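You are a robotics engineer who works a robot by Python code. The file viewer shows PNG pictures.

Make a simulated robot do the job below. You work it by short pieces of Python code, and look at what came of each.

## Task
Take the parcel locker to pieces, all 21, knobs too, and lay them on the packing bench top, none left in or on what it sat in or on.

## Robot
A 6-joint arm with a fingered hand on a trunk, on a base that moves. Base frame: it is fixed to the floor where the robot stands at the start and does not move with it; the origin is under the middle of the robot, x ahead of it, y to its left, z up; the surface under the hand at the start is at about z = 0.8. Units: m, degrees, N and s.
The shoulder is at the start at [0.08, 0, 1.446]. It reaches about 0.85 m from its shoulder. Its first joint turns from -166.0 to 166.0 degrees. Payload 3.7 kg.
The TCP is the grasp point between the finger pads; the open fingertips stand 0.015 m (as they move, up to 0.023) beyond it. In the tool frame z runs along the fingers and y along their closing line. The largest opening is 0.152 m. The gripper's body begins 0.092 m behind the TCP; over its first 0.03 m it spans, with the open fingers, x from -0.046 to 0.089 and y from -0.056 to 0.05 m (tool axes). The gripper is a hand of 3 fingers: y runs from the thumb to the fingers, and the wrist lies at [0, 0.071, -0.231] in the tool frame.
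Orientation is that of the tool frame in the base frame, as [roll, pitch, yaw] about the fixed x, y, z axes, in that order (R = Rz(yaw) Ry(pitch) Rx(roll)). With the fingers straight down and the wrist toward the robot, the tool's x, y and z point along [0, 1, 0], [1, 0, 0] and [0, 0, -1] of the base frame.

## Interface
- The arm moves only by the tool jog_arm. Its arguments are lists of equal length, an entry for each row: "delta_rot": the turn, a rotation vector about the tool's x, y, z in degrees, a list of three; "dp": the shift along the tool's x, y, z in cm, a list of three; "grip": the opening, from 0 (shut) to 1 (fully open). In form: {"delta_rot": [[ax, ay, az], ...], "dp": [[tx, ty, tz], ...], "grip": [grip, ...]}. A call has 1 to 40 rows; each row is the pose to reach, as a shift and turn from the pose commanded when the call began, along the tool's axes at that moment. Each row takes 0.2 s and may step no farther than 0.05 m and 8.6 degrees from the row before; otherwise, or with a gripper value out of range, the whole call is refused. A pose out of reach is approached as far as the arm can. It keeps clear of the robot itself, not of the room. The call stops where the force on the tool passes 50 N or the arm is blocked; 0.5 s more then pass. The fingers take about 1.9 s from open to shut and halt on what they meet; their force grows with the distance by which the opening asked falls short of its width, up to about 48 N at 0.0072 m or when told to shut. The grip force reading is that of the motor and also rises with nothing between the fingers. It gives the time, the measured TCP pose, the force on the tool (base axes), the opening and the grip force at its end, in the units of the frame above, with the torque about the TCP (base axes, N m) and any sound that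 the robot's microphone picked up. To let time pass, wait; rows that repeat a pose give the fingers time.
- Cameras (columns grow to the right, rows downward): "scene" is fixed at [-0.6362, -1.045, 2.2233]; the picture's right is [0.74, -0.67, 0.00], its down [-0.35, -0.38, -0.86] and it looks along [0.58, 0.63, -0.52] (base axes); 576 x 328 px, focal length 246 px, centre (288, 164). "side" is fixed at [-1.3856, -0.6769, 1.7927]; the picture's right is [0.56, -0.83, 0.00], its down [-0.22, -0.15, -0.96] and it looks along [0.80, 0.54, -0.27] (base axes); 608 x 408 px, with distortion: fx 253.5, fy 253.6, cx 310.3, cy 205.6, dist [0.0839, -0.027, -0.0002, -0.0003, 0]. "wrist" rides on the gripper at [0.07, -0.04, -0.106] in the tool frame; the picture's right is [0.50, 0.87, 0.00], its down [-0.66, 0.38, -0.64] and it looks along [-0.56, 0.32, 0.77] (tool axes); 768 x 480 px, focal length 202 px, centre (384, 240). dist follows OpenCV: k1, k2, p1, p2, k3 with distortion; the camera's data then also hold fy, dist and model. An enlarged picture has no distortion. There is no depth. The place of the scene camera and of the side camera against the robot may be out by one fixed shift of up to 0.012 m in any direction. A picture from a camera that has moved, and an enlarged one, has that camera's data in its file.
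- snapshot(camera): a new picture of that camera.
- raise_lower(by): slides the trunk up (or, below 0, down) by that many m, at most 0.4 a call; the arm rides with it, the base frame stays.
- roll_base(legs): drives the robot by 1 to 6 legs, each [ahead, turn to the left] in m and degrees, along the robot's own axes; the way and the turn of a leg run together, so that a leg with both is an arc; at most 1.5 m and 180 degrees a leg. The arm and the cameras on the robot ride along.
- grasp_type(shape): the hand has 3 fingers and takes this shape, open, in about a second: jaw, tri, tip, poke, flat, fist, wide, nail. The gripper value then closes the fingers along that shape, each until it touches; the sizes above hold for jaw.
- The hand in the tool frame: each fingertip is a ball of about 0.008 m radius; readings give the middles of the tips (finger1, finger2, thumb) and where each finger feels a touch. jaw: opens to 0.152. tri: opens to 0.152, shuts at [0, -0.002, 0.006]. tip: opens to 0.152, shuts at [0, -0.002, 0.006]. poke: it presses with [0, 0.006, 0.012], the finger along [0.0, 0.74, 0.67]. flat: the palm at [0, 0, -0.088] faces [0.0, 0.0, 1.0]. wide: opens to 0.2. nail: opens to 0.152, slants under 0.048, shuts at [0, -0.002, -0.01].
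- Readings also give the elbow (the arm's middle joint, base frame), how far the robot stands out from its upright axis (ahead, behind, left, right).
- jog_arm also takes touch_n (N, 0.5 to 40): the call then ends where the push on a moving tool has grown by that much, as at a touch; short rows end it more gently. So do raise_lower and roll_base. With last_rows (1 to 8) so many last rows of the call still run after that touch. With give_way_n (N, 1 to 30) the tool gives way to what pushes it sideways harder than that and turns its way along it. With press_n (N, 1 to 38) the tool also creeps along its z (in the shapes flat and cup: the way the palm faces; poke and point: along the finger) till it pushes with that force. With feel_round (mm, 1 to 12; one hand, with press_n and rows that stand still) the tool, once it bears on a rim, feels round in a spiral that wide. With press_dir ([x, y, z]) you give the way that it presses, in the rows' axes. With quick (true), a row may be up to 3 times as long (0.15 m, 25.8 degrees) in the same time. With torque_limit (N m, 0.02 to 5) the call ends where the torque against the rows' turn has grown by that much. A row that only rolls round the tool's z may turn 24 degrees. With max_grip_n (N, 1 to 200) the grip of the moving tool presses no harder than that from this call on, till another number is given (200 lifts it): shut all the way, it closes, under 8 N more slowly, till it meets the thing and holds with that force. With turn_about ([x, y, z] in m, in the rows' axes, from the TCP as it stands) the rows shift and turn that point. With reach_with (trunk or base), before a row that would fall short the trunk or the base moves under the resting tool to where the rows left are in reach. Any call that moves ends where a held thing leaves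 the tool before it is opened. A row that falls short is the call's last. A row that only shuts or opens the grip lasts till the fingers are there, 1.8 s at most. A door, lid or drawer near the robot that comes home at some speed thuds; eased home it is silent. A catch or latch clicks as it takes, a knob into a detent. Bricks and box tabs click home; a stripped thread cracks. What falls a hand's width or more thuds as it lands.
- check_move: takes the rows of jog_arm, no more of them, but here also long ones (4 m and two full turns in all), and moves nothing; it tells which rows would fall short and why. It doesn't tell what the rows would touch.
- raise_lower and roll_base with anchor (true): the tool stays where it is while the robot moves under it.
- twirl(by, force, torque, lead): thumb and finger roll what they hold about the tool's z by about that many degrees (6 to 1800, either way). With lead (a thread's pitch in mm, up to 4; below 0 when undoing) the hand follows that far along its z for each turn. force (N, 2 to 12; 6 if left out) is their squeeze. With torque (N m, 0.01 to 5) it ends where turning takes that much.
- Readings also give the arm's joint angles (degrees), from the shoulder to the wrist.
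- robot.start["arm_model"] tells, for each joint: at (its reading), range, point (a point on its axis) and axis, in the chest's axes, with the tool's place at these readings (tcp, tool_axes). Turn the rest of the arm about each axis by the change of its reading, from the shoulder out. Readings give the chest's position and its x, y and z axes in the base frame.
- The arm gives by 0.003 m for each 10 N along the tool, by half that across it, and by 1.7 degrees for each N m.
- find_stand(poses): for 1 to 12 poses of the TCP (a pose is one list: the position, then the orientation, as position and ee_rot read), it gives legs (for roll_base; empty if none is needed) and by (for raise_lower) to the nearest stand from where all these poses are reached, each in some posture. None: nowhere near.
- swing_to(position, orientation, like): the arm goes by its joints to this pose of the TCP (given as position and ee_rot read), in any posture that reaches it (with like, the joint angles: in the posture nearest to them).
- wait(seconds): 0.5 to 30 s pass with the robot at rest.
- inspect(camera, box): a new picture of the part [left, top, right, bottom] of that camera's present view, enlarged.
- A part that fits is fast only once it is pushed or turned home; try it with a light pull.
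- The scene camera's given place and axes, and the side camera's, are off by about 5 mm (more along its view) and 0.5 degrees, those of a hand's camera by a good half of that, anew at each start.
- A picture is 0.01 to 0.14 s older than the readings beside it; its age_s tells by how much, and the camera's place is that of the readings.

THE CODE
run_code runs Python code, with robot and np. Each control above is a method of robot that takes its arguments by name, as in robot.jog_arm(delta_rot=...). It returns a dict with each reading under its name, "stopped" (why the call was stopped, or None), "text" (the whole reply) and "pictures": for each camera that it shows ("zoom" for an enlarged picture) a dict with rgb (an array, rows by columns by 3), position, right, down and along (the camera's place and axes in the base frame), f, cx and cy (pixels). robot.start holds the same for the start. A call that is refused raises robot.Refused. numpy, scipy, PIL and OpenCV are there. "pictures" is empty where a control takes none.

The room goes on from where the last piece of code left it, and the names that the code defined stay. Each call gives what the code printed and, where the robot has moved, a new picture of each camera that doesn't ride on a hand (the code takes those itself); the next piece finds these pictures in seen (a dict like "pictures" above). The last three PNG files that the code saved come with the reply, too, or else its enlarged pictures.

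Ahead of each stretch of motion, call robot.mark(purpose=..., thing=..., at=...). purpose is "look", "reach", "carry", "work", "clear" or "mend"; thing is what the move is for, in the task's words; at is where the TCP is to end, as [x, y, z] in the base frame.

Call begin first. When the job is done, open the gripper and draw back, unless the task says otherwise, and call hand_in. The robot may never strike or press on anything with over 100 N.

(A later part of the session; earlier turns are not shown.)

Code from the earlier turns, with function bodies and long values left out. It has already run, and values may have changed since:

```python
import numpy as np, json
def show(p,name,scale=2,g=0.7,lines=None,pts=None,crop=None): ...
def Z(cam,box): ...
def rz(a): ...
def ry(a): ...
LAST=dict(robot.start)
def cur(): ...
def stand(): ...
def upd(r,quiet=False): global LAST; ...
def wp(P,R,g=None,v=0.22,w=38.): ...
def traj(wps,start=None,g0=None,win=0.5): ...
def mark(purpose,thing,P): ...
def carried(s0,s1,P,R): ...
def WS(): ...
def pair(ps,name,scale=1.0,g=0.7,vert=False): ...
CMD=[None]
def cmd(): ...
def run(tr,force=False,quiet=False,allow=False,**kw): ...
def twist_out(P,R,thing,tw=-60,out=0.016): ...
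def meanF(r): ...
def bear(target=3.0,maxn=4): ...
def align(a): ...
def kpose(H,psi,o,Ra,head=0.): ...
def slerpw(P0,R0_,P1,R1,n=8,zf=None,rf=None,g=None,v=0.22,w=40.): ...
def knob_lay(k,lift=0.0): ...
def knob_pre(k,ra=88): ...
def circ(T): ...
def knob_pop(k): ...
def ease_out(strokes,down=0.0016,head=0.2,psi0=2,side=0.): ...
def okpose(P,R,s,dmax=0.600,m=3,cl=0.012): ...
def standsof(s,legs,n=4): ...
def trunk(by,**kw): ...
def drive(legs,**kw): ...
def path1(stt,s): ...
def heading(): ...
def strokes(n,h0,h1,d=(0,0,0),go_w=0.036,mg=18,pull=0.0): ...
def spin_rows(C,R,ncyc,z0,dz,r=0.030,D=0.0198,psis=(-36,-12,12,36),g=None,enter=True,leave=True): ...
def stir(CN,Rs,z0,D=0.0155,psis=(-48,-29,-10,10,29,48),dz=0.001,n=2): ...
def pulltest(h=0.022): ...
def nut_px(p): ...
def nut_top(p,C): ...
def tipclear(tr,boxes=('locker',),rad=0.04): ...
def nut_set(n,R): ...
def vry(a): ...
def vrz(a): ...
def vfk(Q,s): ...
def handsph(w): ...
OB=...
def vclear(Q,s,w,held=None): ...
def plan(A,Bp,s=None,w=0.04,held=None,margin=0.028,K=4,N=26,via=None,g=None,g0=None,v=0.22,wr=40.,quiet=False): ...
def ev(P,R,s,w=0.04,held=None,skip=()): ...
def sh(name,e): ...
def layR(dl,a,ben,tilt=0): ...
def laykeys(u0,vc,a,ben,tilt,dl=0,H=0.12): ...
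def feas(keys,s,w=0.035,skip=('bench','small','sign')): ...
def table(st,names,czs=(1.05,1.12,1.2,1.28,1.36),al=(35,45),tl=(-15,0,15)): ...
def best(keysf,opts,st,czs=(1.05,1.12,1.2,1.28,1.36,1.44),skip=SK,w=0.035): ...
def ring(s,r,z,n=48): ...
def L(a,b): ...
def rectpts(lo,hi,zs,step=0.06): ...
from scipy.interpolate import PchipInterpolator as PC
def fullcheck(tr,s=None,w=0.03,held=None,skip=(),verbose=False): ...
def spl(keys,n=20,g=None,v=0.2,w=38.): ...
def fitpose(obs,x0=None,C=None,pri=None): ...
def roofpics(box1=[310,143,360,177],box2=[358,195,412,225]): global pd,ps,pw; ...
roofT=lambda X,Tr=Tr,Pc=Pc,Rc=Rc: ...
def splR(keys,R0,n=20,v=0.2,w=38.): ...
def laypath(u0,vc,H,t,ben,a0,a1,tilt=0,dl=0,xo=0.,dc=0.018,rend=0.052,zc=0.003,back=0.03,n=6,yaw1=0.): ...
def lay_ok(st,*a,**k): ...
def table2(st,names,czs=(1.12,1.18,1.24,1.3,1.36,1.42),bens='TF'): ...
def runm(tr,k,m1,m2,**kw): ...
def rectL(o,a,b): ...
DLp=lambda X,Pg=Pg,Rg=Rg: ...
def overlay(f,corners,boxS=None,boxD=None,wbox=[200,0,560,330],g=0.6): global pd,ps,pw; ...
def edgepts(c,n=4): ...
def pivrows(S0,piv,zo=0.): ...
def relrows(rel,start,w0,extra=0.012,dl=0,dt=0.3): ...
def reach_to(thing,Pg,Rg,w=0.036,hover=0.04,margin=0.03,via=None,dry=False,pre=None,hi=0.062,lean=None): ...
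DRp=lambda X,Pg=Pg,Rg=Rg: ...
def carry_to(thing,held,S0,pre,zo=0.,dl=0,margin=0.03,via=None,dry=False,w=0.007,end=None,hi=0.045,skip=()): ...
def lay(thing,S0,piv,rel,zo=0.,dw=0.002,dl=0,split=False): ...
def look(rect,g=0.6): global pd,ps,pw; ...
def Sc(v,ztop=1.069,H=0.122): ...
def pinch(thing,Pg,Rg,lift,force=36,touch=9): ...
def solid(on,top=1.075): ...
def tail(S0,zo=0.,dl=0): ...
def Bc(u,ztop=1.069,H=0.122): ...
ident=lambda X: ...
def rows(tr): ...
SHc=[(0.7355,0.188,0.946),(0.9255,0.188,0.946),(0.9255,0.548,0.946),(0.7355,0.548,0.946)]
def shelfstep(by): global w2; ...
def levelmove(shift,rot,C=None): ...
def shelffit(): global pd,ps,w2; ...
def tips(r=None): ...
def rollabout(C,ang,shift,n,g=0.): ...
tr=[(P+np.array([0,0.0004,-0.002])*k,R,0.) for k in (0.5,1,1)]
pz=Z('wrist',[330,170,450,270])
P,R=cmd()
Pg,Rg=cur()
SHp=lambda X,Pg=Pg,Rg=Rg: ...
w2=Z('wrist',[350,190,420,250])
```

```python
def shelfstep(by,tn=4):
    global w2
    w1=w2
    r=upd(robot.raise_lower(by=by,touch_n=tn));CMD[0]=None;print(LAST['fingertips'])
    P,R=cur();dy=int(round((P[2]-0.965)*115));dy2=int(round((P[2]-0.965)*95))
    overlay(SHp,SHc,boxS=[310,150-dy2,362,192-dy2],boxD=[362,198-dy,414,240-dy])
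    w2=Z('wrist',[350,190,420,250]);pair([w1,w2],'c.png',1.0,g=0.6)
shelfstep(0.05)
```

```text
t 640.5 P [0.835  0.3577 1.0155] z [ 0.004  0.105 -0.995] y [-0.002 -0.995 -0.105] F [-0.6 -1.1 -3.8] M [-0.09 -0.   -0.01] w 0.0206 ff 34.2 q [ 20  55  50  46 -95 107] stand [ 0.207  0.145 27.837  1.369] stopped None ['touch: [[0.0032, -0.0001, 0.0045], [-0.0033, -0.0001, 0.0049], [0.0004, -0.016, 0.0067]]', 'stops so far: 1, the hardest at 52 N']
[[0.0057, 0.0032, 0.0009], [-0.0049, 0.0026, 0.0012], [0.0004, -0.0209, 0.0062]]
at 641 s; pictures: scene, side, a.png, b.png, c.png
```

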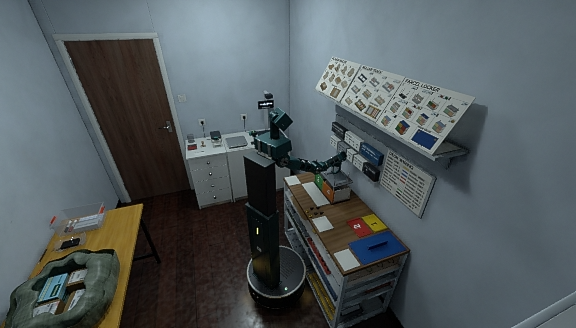

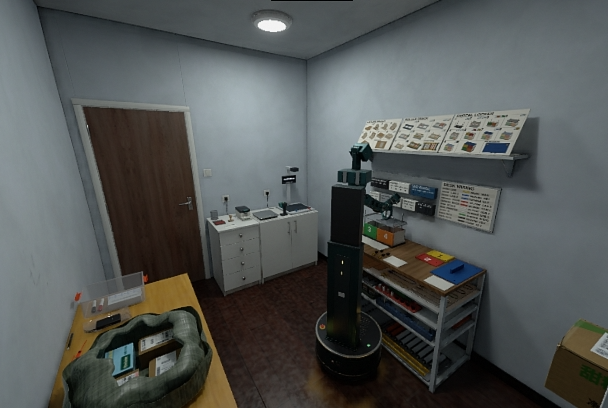

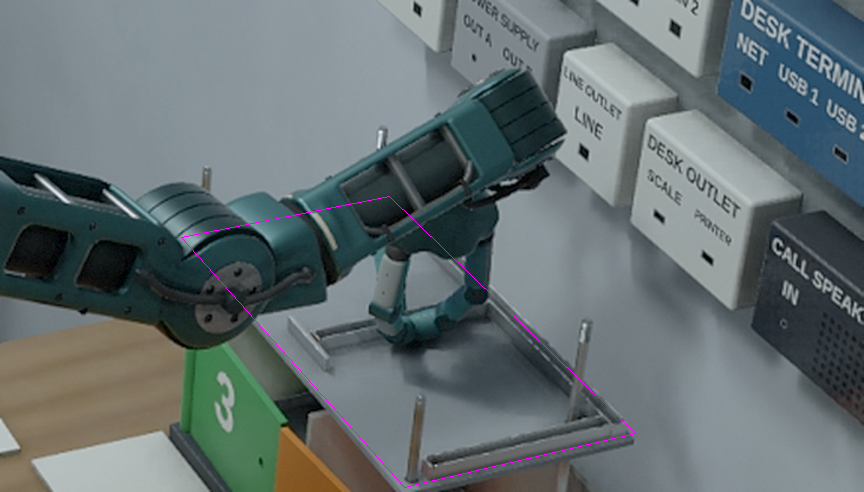

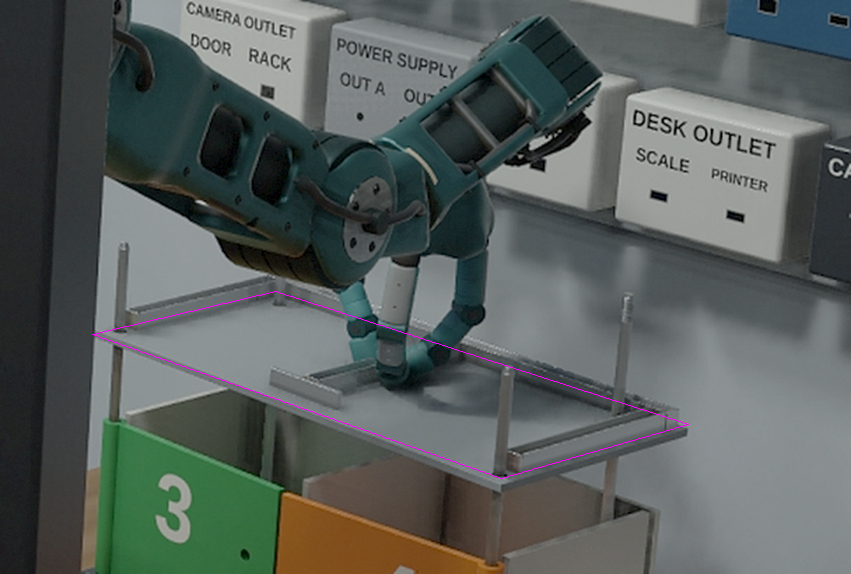

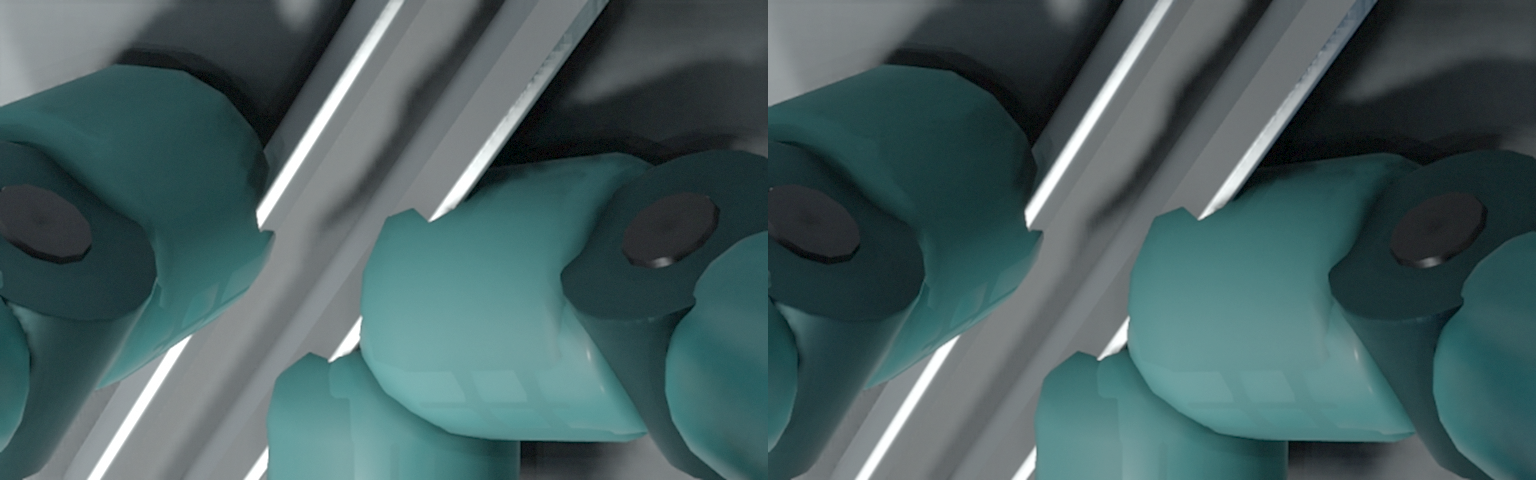

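```python
shelfstep(0.104)
P,R=cur();print([np.round(P+R@SHp(c),4) for c in SHc]);print(LAST['trunk travel left (down, up)'] if 'trunk travel left (down, up)' in LAST else LAST['text'])
```

```text
t 647.5 P [0.8354 0.3569 1.1195] z [ 0.004  0.105 -0.995] y [-0.002 -0.995 -0.105] F [ 0.6  0.3 -3.7] M [-0.06 -0.01  0.  ] w 0.0206 ff 33.3 q [ 20  55  50  46 -94 107] stand [ 0.208  0.144 27.832  1.474] stopped None ['touch: [[0.0028, -0.0001, 0.0051], [-0.0026, -0.0002, 0.0049], [0.0001, -0.0158, 0.0067]]', 'stops so far: 1, the hardest at 52 N']
[[0.0057, 0.0032, 0.0009], [-0.0049, 0.0026, 0.0012], [0.0004, -0.0209, 0.0062]]
[array([0.7357, 0.1879, 1.1084]), array([0.9257, 0.1882, 1.1074]), array([0.9251, 0.5482, 1.1062]), array([0.7351, 0.5479, 1.1072])]
[-0.834, 0.006]
at 648 s; pictures: scene, side, a.png, b.png, c.png
```

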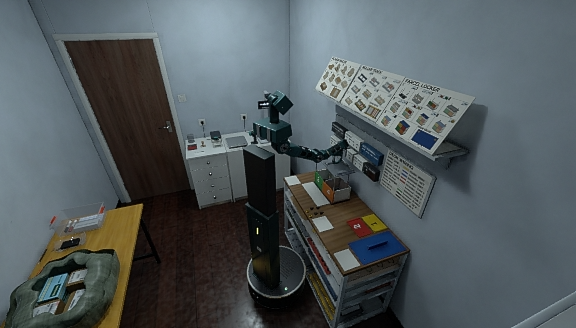

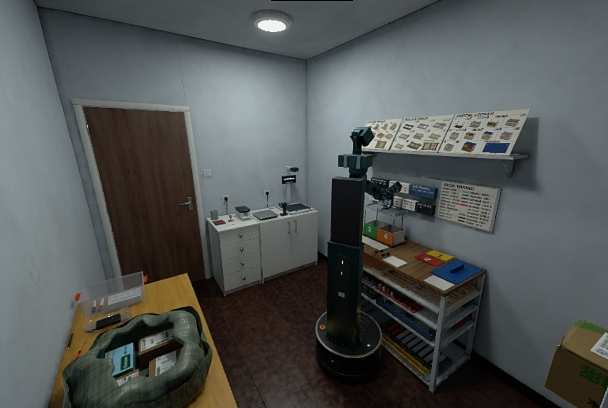

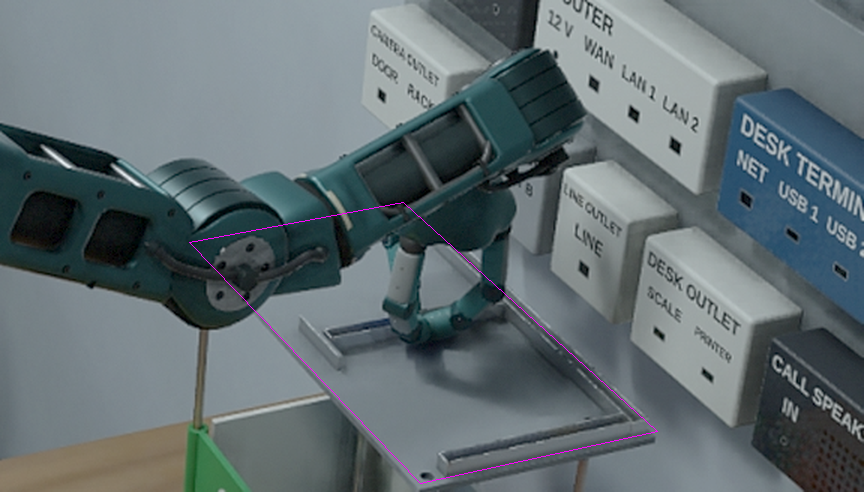

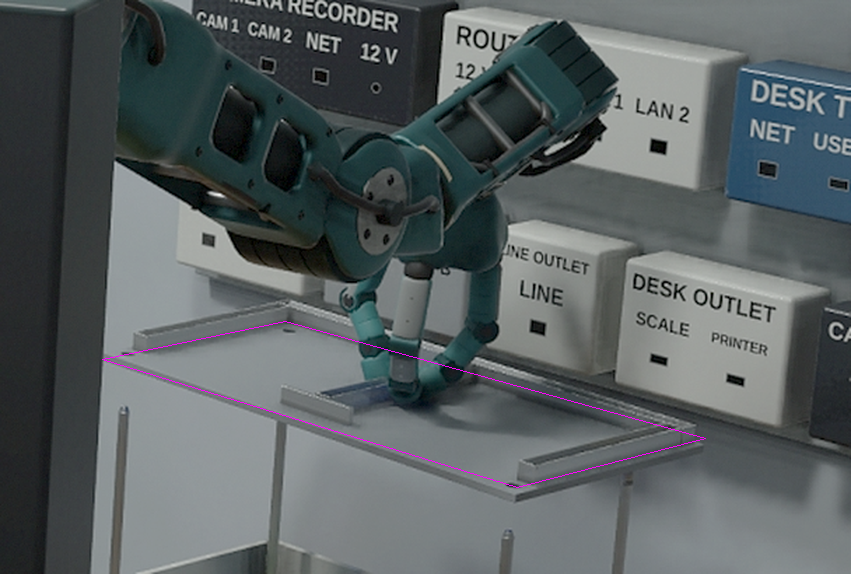

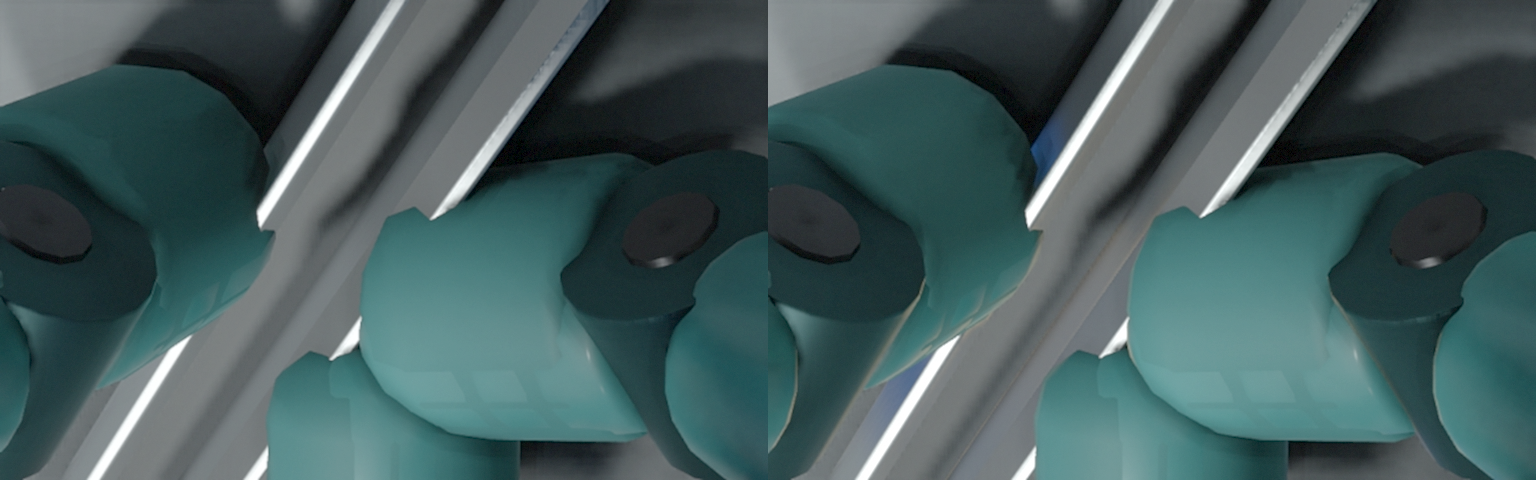

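```python
P0,R0s=cur();st=stand()
# refine the shelf's pose in the hand from the pictures later; first the path
Cs=SHp((0.8305,0.368,0.946));print('centre in tool',np.round(Cs,4),np.round(R0s@Cs,4))
def shpose(cu,cv,ztop,dh):
    R=rz(dh)@R0s;return np.array([cu,cv,ztop])-R@Cs,R
for cz in (1.474,):
    for key in [(0.83,0.368,1.125,0),(0.79,0.33,1.13,-15),(0.755,0.25,1.13,-45),(0.755,0.15,1.13,-70),(0.765,0.08,1.125,-85),(0.775,0.06,1.12,-90),(0.775,0.06,1.05,-90),(0.80,0.06,1.0,-90)]:
        P,R=shpose(*key);sh(str(key),ev(P,R,(*st[:3],cz),0.02))
for cz in (1.2,1.25,1.3,1.35):
    for key in [(0.785,0.06,0.86,-90),(0.82,0.08,0.806,-90)]:
        P,R=shpose(*key);sh(str((cz,key)),ev(P,R,(*st[:3],cz),0.02,skip=('bench',)))
look((0.64,1.0,-0.015,0.175))
```

```text
centre in tool [-0.0051 -0.0098  0.0133] [-0.005   0.0111 -0.0122]
(0.83, 0.368, 1.125, 0) [ 20  56  52  46 -97 109] d 0.573 clr 0.045 ('boxes', np.int64(5)) col 0.354 jm 18(4)
(0.79, 0.33, 1.13, -15) [  23   42   82   43 -101  128] d 0.502 clr 0.083 ('boxes', np.int64(5)) col 0.305 jm 14(4)
(0.755, 0.25, 1.13, -45) [  29   30  107   32 -100  150] d 0.420 clr 0.054 ('rodFR', np.int64(6)) col 0.246 jm 15(4)
(0.755, 0.15, 1.13, -70) [ 39  28 112  21 -97 160] d 0.401 clr 0.066 ('rodFR', np.int64(9)) col 0.218 jm 12(5)
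(0.765, 0.08, 1.125, -85) [ 45  29 108  15 -93 165] d 0.415 clr 0.109 ('rodFR', np.int64(9)) col 0.210 jm 7(5)
(0.775, 0.06, 1.12, -90) [ 46  30 105  12 -90 167] d 0.428 clr 0.121 ('rodFR', np.int64(11)) col 0.212 jm 5(5)
(0.775, 0.06, 1.05, -90) [ 46  24  98  13 -77 165] d 0.452 clr 0.089 ('rodFR', np.int64(10)) col 0.189 jm 7(5)
(0.8, 0.06, 1.0, -90) [ 45  25  84  13 -65 163] d 0.496 clr 0.086 ('rodFR', np.int64(10)) col 0.196 jm 9(5)
(1.2, (0.785, 0.06, 0.86, -90)) [ 45  32 103  12 -91 168] d 0.433 clr 0.045 ('small', np.int64(15)) col 0.223 jm 4(5)
(1.2, (0.82, 0.08, 0.806, -90)) [ 41  32  91  10 -78 168] d 0.476 clr 0.043 ('small', np.int64(15)) col 0.228 jm 4(5)
(1.25, (0.785, 0.06, 0.86, -90)) [ 45  28  99  12 -82 166] d 0.448 clr 0.071 ('d2', np.int64(6)) col 0.205 jm 6(5)
(1.25, (0.82, 0.08, 0.806, -90)) [ 41  29  85  10 -69 167] d 0.495 clr 0.057 ('lower', np.int64(10)) col 0.217 jm 5(5)
(1.3, (0.785, 0.06, 0.86, -90)) [ 45  24  93  13 -73 164] d 0.468 clr 0.071 ('d2', np.int64(6)) col 0.192 jm 8(5)
(1.3, (0.82, 0.08, 0.806, -90)) [ 41  27  77  11 -59 165] d 0.518 clr 0.057 ('lower', np.int64(10)) col 0.210 jm 7(5)
(1.35, (0.785, 0.06, 0.86, -90)) [ 45  22  86  14 -64 162] d 0.492 clr 0.071 ('d2', np.int64(6)) col 0.183 jm 10(5)
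(1.35, (0.82, 0.08, 0.806, -90)) [ 41  27  66  13 -48 162] d 0.545 clr 0.057 ('lower', np.int64(10)) col 0.209 jm 10(5)
at 648 s; pictures: a.png, b.png, c.png
```

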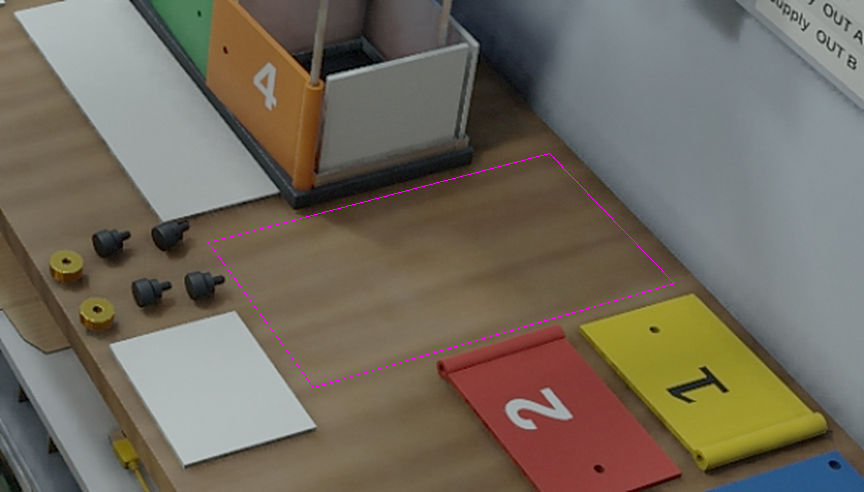

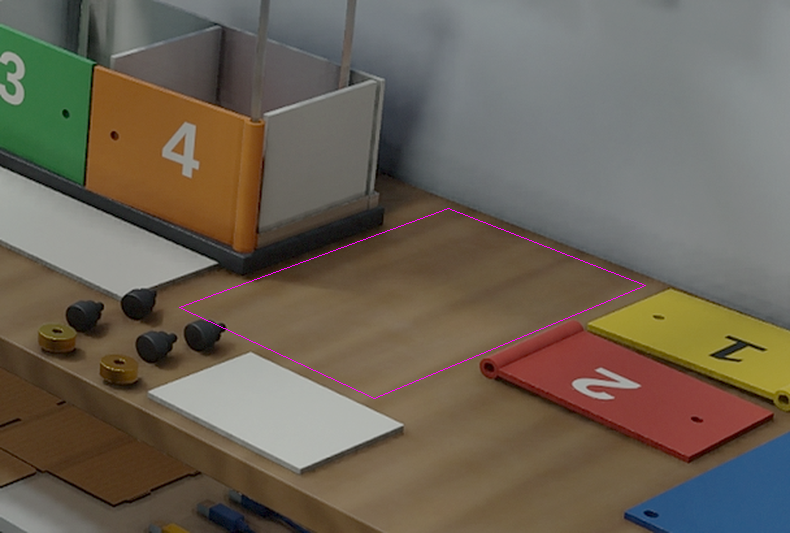

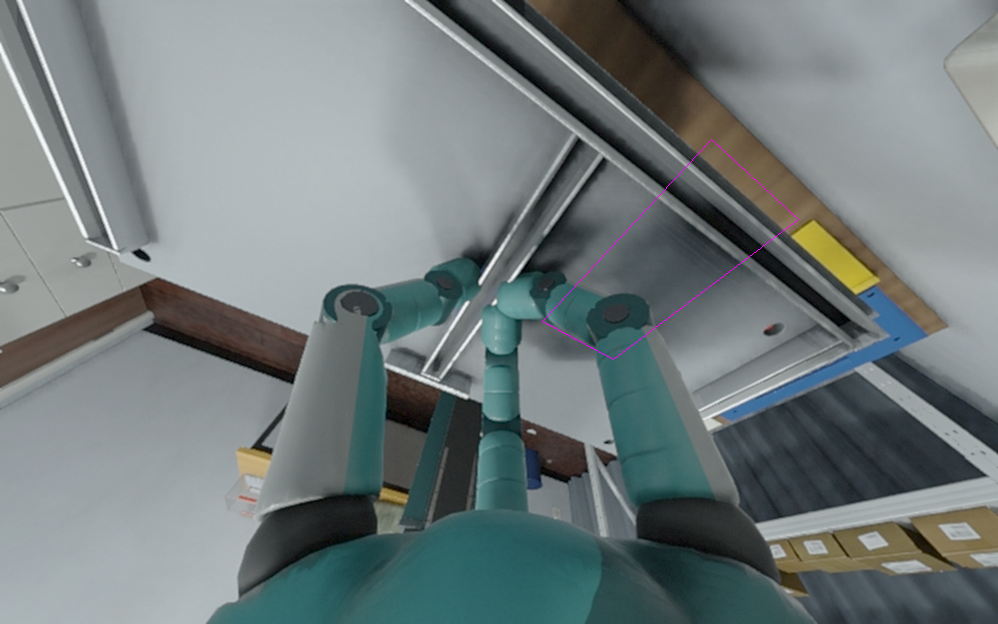

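```python
Hs=np.array([SHp((u,v,z)) for z in (0.944,0.956) for u,v in [(0.7395+0.182*a,0.192+0.352*b) for a in np.linspace(0,1,8) for b in np.linspace(0,1,15)] if (z<0.95 or u>0.75)])
print(Hs.shape)
OB['lower']=([0.733,0.188,0.8],[0.927,0.549,0.944])
def shpath(keys,n=24,v=0.12,w=22.):
    K=np.array(keys,float);d=np.r_[0,np.cumsum(np.maximum(np.linalg.norm(np.diff(K[:,:3],axis=0),axis=1),np.abs(np.diff(K[:,3]))/300))]
    return [wp(*shpose(*x),None,v,w) for x in PC(d,K)(np.linspace(0,d[-1],n+1)[1:])]
c0=P0+R0s@Cs
keys=[(*c0,0),(0.826,0.365,1.128,0),(0.785,0.325,1.14,-14),(0.748,0.245,1.14,-44),(0.745,0.14,1.138,-72),(0.762,0.062,1.128,-88),(0.772,0.05,1.105,-90),(0.785,0.05,1.06,-90)]
trS=traj(shpath(keys),start=cmd(),win=0.8)
fullcheck(trS,w=0.02,held=Hs,verbose=True)
s2=(*st[:3],st[3]-0.2);Pe,Re=carried(st,s2,*trS[-1][:2])
for k in np.linspace(0,1,6):
    sk=(*st[:3],st[3]-0.2*k);sh('%.1f'%k,ev(*carried(st,sk,*trS[-1][:2]),sk,0.02,Hs))
tr2=traj(shpath([(0.785,0.05,0.86,-90),(0.81,0.072,0.835,-90),(0.82,0.08,0.815,-90)],n=8),start=(Pe,Re))
fullcheck(tr2,s=s2,w=0.02,held=Hs,verbose=True,skip=('bench',))
```

```text
(225, 3)
[0.835 0.357 1.122] [ 20  55  51  46 -95 107] d 0.576 clr 0.010 ('rodL', np.int64(118)) col 0.149 jm 20(4)
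[0.832 0.354 1.128] [ 20  54  54  46 -96 109] d 0.571 clr 0.016 ('rodL', np.int64(118)) col 0.143 jm 19(4)
[0.825 0.349 1.136] [ 20  52  59  46 -98 112] d 0.560 clr 0.024 ('rodL', np.int64(118)) col 0.135 jm 17(4)
[0.816 0.341 1.143] [  21   50   66   46 -100  117] d 0.545 clr 0.031 ('rodL', np.int64(119)) col 0.124 jm 15(4)
[0.805 0.331 1.149] [  22   47   74   45 -102  121] d 0.526 clr 0.037 ('rodL', np.int64(119)) col 0.112 jm 13(4)
[0.794 0.319 1.151] [  23   44   81   45 -103  126] d 0.508 clr 0.044 ('rodL', np.int64(119)) col 0.098 jm 12(4)
[0.785 0.309 1.152] [  23   42   86   44 -103  130] d 0.491 clr 0.049 ('boxes', np.int64(239)) col 0.087 jm 12(4)
[0.776 0.298 1.152] [  24   39   91   43 -103  134] d 0.476 clr 0.047 ('boxes', np.int64(239)) col 0.076 jm 12(4)
[0.769 0.287 1.152] [  25   37   95   41 -103  137] d 0.462 clr 0.044 ('boxes', np.int64(239)) col 0.067 jm 12(4)
[0.762 0.277 1.152] [  26   36   99   40 -103  140] d 0.450 clr 0.042 ('boxes', np.int64(239)) col 0.058 jm 12(4)
[0.756 0.266 1.152] [  27   34  102   38 -103  143] d 0.438 clr 0.039 ('boxes', np.int64(239)) col 0.049 jm 12(4)
[0.751 0.255 1.152] [  28   33  105   37 -103  146] d 0.428 clr 0.036 ('boxes', np.int64(239)) col 0.042 jm 12(4)
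[0.747 0.244 1.152] [  29   31  107   35 -103  148] d 0.419 clr 0.033 ('boxes', np.int64(239)) col 0.037 jm 12(4)
[0.744 0.232 1.152] [  30   31  109   33 -102  150] d 0.412 clr 0.030 ('boxes', np.int64(239)) col 0.033 jm 13(4)
[0.742 0.219 1.152] [  31   30  111   31 -102  152] d 0.406 clr 0.027 ('boxes', np.int64(239)) col 0.031 jm 13(4)
[0.741 0.205 1.152] [  33   29  112   29 -102  154] d 0.401 clr 0.025 ('boxes', np.int64(239)) col 0.030 jm 13(4)
[0.74  0.19  1.152] [  34   29  113   28 -101  156] d 0.397 clr 0.024 ('boxes', np.int64(239)) col 0.031 jm 14(4)
[0.738 0.175 1.151] [  36   28  114   26 -101  158] d 0.394 clr 0.023 ('boxes', np.int64(239)) col 0.032 jm 14(4)
[0.737 0.16  1.151] [  37   28  114   24 -101  159] d 0.391 clr 0.024 ('boxes', np.int64(239)) col 0.032 jm 13(5)
[0.737 0.143 1.15 ] [  39   28  115   22 -100  161] d 0.390 clr 0.025 ('boxes', np.int64(239)) col 0.033 jm 11(5)
[0.737 0.126 1.15 ] [ 40  27 115  21 -99 162] d 0.391 clr 0.026 ('boxes', np.int64(239)) col 0.035 jm 10(5)
[0.739 0.108 1.148] [ 42  28 114  19 -98 163] d 0.394 clr 0.027 ('boxes', np.int64(239)) col 0.038 jm 9(5)
[0.742 0.089 1.146] [ 44  28 112  17 -97 164] d 0.399 clr 0.027 ('boxes', np.int64(239)) col 0.044 jm 8(5)
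[0.747 0.072 1.14 ] [ 45  28 110  16 -94 165] d 0.409 clr 0.025 ('boxes', np.int64(239)) col 0.052 jm 7(5)
[0.754 0.059 1.129] [ 46  28 107  15 -91 165] d 0.420 clr 0.023 ('boxes', np.int64(224)) col 0.063 jm 7(5)
[0.761 0.05  1.113] [ 47  28 103  14 -87 165] d 0.433 clr 0.018 ('boxes', np.int64(209)) col 0.077 jm 7(5)
[0.767 0.046 1.097] [ 47  27 100  13 -83 165] d 0.445 clr 0.016 ('boxes', np.int64(209)) col 0.090 jm 7(5)
[0.771 0.045 1.083] [ 47  27  98  13 -80 164] d 0.453 clr 0.023 ('boxes', np.int64(149)) col 0.100 jm 8(5)
[0.773 0.045 1.075] [ 47  27  96  13 -79 164] d 0.458 clr 0.030 ('boxes', np.int64(149)) col 0.106 jm 8(5)
[0.774 0.045 1.072] [ 47  26  96  13 -78 164] d 0.460 clr 0.033 ('boxes', np.int64(149)) col 0.108 jm 8(5)
n 30 dmax 0.576 jm 7 clr 0.010 ('rodL', np.int64(118)) @ 0 own 0.030 step [2 3 8 2 4 5]
0.0 [ 47  26  96  13 -78 164] d 0.460 clr 0.033 ('boxes', np.int64(149)) col 0.108 jm 8(5)
0.2 [ 47  26  96  13 -78 164] d 0.460 clr 0.037 ('poster', np.int64(239)) col 0.108 jm 8(5)
0.4 [ 47  26  96  13 -78 164] d 0.460 clr 0.037 ('poster', np.int64(239)) col 0.108 jm 8(5)
0.6 [ 47  26  96  13 -78 164] d 0.460 clr 0.037 ('poster', np.int64(239)) col 0.108 jm 8(5)
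0.8 [ 47  26  96  13 -78 164] d 0.460 clr 0.042 ('poster', np.int64(224)) col 0.108 jm 8(5)
1.0 [ 47  26  96  13 -78 164] d 0.460 clr 0.029 ('small', np.int64(30)) col 0.108 jm 8(5)
[0.777 0.047 0.87 ] [ 46  27  95  13 -77 164] d 0.462 clr 0.027 ('small', np.int64(30)) col 0.110 jm 8(5)
[0.783 0.054 0.864] [ 45  27  93  12 -76 165] d 0.469 clr 0.021 ('small', np.int64(30)) col 0.114 jm 7(5)
[0.794 0.062 0.853] [ 44  27  90  12 -72 165] d 0.480 clr 0.009 ('small', np.int64(45)) col 0.121 jm 7(5)
[0.802 0.07  0.84 ] [ 42  28  86  11 -69 166] d 0.492 clr 0.003 ('small', np.int64(15)) col 0.129 jm 6(5)
[0.807 0.074 0.831] [ 42  28  84  11 -67 166] d 0.499 clr 0.008 ('small', np.int64(15)) col 0.134 jm 6(5)
[0.809 0.075 0.827] [ 41  28  83  10 -66 166] d 0.502 clr 0.010 ('small', np.int64(15)) col 0.136 jm 6(5)
n 6 dmax 0.502 jm 6 clr 0.003 ('small', np.int64(15)) @ 3 own 0.110 step [2 0 4 1 3 1]
at 648 s; pictures: none, as the robot has not moved
```

```python
keys=[(*c0,0),(0.826,0.365,1.128,0),(0.785,0.325,1.14,-14),(0.747,0.245,1.14,-44),(0.743,0.14,1.138,-72),(0.757,0.062,1.128,-88),(0.767,0.05,1.10,-90),(0.786,0.052,1.06,-90)]
trS=traj(shpath(keys),start=cmd(),win=0.8)
fullcheck(trS[3:],w=0.02,held=Hs)
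print(robot.check_move(**rows(trS))['text'][:300])
mark('carry','shelf',shpose(0.82,0.08,0.806,-90)[0])
r=run(trS);T=tips()
w1=w2;overlay(SHp,SHc,boxS=[318,150,378,200],boxD=[366,192,426,238]);w2=Z('wrist',[350,190,420,250]);pair([w1,w2],'c.png',1.0,g=0.6)
```

```text
n 27 dmax 0.545 jm 7 clr 0.019 ('boxes', np.int64(209)) @ 23 own 0.030 step [2 3 8 2 4 5]
every row is in reach
fingertips at the last pose, as now bent (base frame): [[0.732, -0.251, 1.071], [0.735, -0.242, 1.071], [0.755, -0.256, 1.069]]
rows 30 OK lo [  20   27   51   13 -103  107] hi [ 47  55 115  46 -78 165] step [2 3 8 2 4 5] dmax 0.576 clr 0.046 h5/boxes @ 0
t 653.8 P [0.7751 0.048  1.0727] z [ 0.103 -0.005 -0.995] y [-0.995 -0.005 -0.103] F [ 0.2 -0.5 -5.4] M [-0.    0.06 -0.03] w 0.0205 ff 34.5 q [ 46  27  96  13 -78 164] stand [ 0.208  0.144 27.832  1.474] stopped None ['touch: [-, -, [0.0003, -0.0172, 0.0064]]', "joints allow a turn about the tool's z of: [0.0, -90.0]", 'stops so far: 1, the hardest at 52 N']
tips tool [[0.0057, 0.0032, 0.0009], [-0.0049, 0.0026, 0.0012], [0.0004, -0.0209, 0.0062]] touch [None, None, [0.0003, -0.0172, 0.0064]]
tips bench [[0.772, 0.0423, 1.0715], [0.7726, 0.0529, 1.0712], [0.7965, 0.0477, 1.0687]]
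at 654 s; pictures: scene, side, a.png, b.png, c.png
```

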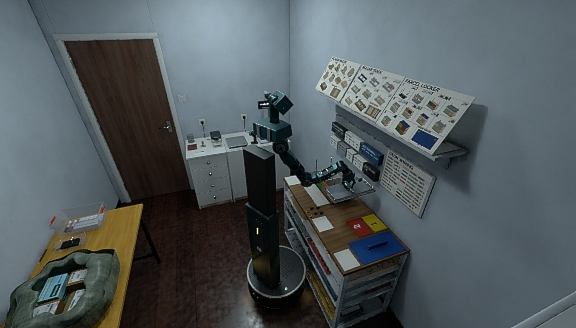

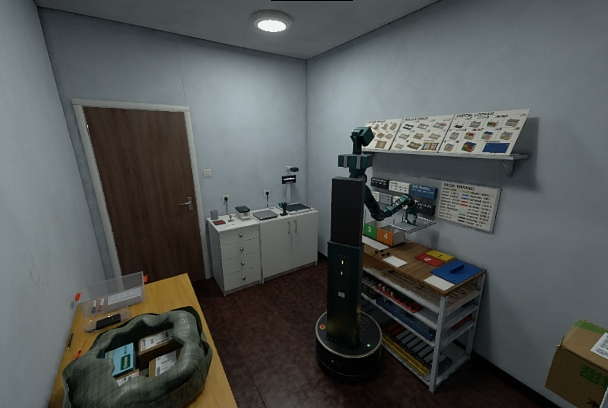

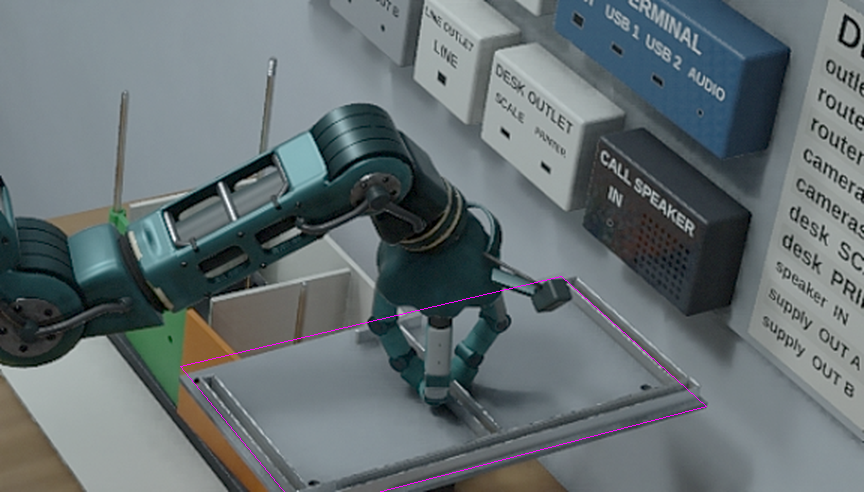

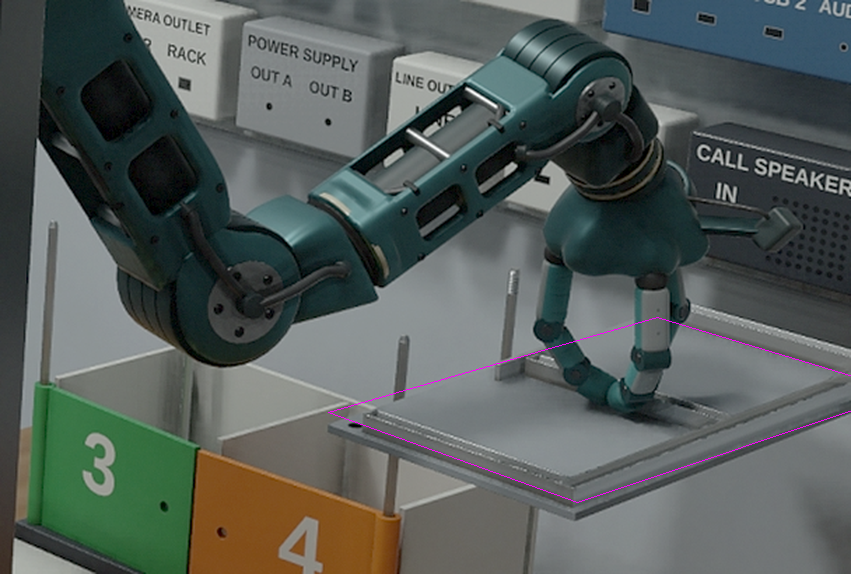

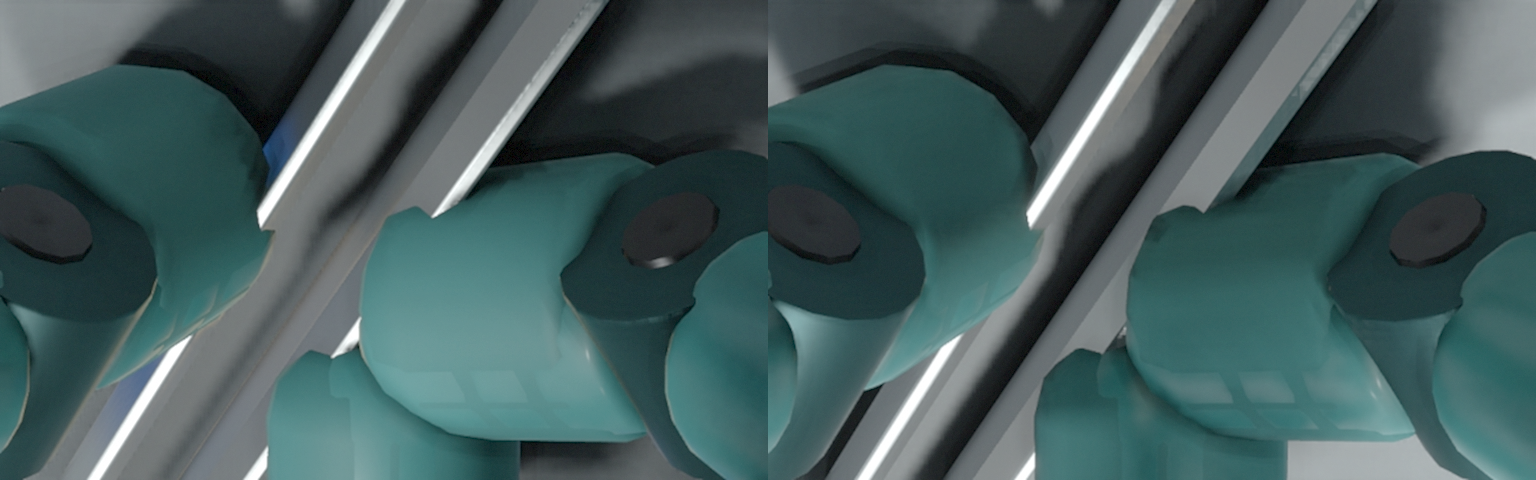

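```python
r=trunk(-0.195);T=tips()
w1=w2;overlay(SHp,SHc,boxS=[314,170,374,214],boxD=[366,216,426,258]);w2=Z('wrist',[350,190,420,250]);pair([w1,w2],'c.png',1.0,g=0.6)
```

```text
t 656.7 P [0.7746 0.0472 0.8777] z [ 0.103 -0.005 -0.995] y [-0.995 -0.005 -0.103] F [-0.1 -0.7 -4.1] M [-0.    0.03 -0.02] w 0.0205 ff 34.1 q [ 46  27  96  13 -78 164] stand [ 0.208  0.144 27.832  1.281] stopped None ['touch: [-, -, [0.0, -0.0165, 0.0057]]', 'stops so far: 1, the hardest at 52 N']
tips tool [[0.0057, 0.0032, 0.0009], [-0.0049, 0.0026, 0.0012], [0.0004, -0.0209, 0.0062]] touch [None, None, [0.0, -0.0165, 0.0057]]
tips bench [[0.7715, 0.0415, 0.8765], [0.7721, 0.0521, 0.8762], [0.796, 0.0469, 0.8737]]
at 657 s; pictures: scene, side, a.png, b.png, c.png
```

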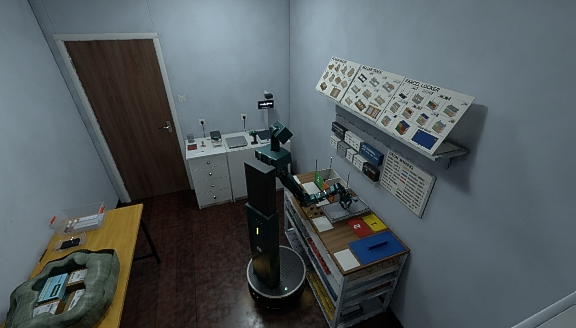

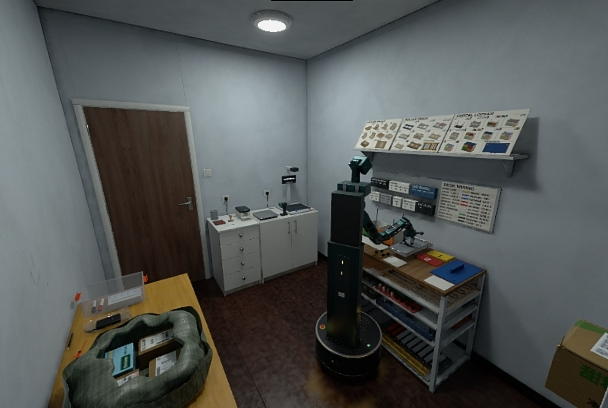

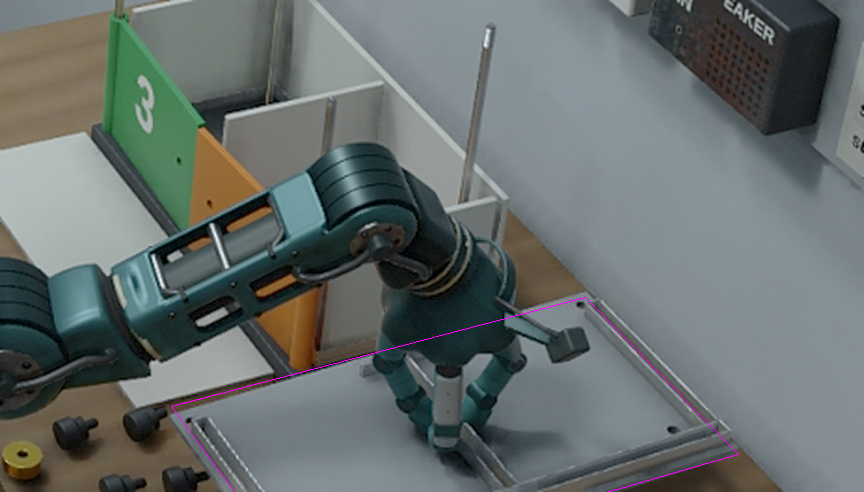

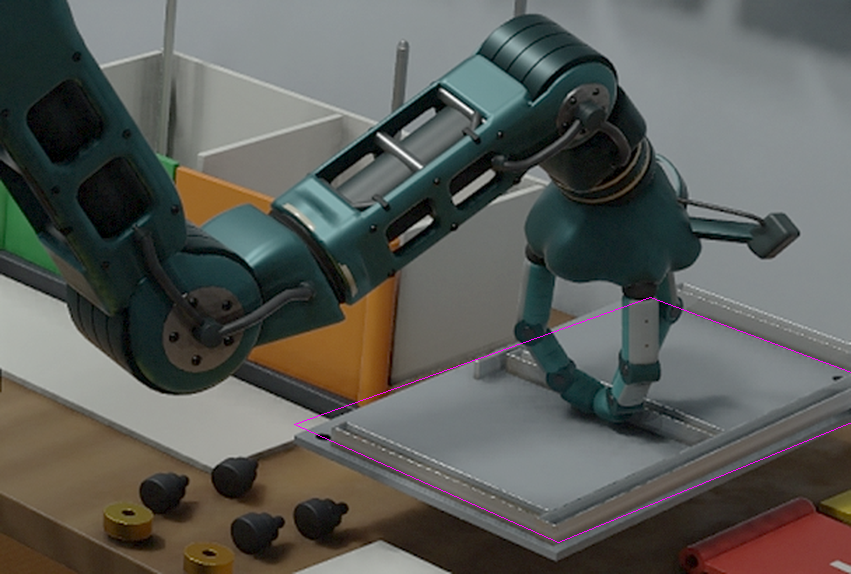

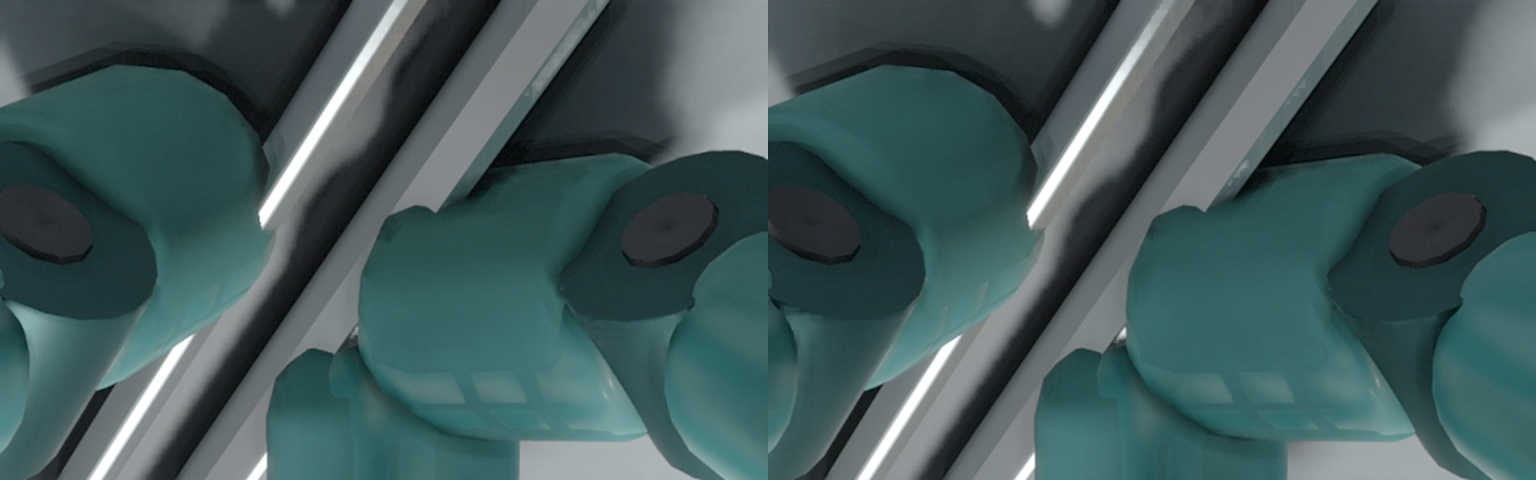

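```python
def shp2(cu,cv,zt,pit):
    R=ry(pit)@rz(-90)@R0s;return np.array([cu,cv,zt])-R@Cs,R
Pn,Rn=cur();cn=Pn+Rn@Cs;print(np.round(cn,4))
K=np.array([(*cn,0),(0.808,0.068,0.861,1.0),(0.821,0.079,0.842,1.6),(0.822,0.08,0.818,1.7)])
d=np.r_[0,np.cumsum(np.linalg.norm(np.diff(K[:,:3],axis=0),axis=1))]
wps=[wp(*shp2(*x),None,0.06,15) for x in PC(d,K)(np.linspace(0,d[-1],11)[1:])]
tr=traj(wps,start=cmd(),win=0.5);fullcheck(tr,w=0.02,held=Hs,skip=('bench',))
r=run(tr)
Pc,Rc=cmd()
r=run(traj([wp(Pc+[0,0,-0.018],Rc,v=0.02)],start=(Pc,Rc),win=0.2),allow=True,touch_n=5)
Pn,Rn=cur();print(np.round(Pn+Rn@Cs,4))
look((0.642,1.002,-0.015,0.175))
```

```text
[0.7856 0.0523 0.8655]
n 10 dmax 0.510 jm 5 clr 0.012 ('small', np.int64(15)) @ 8 own 0.109 step [1 1 2 1 2 1]
rows 10 OK lo [ 41  27  80  10 -78 164] hi [ 46  30  95  13 -66 167] step [1 1 2 1 2 1] dmax 0.510 clr 0.068 h0/locker @ 9
t 659.1 P [0.8114 0.0741 0.8314] z [ 0.08  -0.    -0.997] y [-0.997  0.006 -0.08 ] F [-0.5  0.2 -4.8] M [ 0.    0.04 -0.01] w 0.0205 ff 33.6 q [ 41  30  80  10 -66 166] stand [ 0.208  0.144 27.832  1.281] stopped None ['touch: [-, -, [0.0005, -0.0164, 0.0068]]', "joints allow a turn about the tool's z of: [0.0, -110.0]", 'stops so far: 1, the hardest at 52 N']
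rows 6 OK lo [ 41  29  77  10 -66 166] hi [ 41  29  80  10 -63 166] step [0 0 1 0 1 0] dmax 0.517 clr 0.068 h2/locker @ 3
t 660.7 P [0.8116 0.076  0.82  ] z [ 0.078 -0.    -0.997] y [-0.997  0.006 -0.078] F [ 0.  -0.1 -2.4] M [-0.01  0.15  0.01] w 0.0205 ff 33.9 q [ 41  29  78  10 -64 166] stand [ 0.208  0.144 27.832  1.281] stopped stopped in row 6: the force on the tool changed by as much as was asked; the commanded pose now lies on the row's line, as far along as the tool got ['touch: [-, -, [0.0003, -0.0157, 0.0048]]', "joints allow a turn about the tool's z of: [0.0, -100.0]", 'stops so far: 1, the hardest at 52 N', "stopped in row 6: the force on the tool changed by as much as was asked; the commanded pose now lies on the row's line, as far along as the tool got"]
[0.8225 0.081  0.8075]
at 661 s; pictures: scene, side, a.png, b.png, c.png
```

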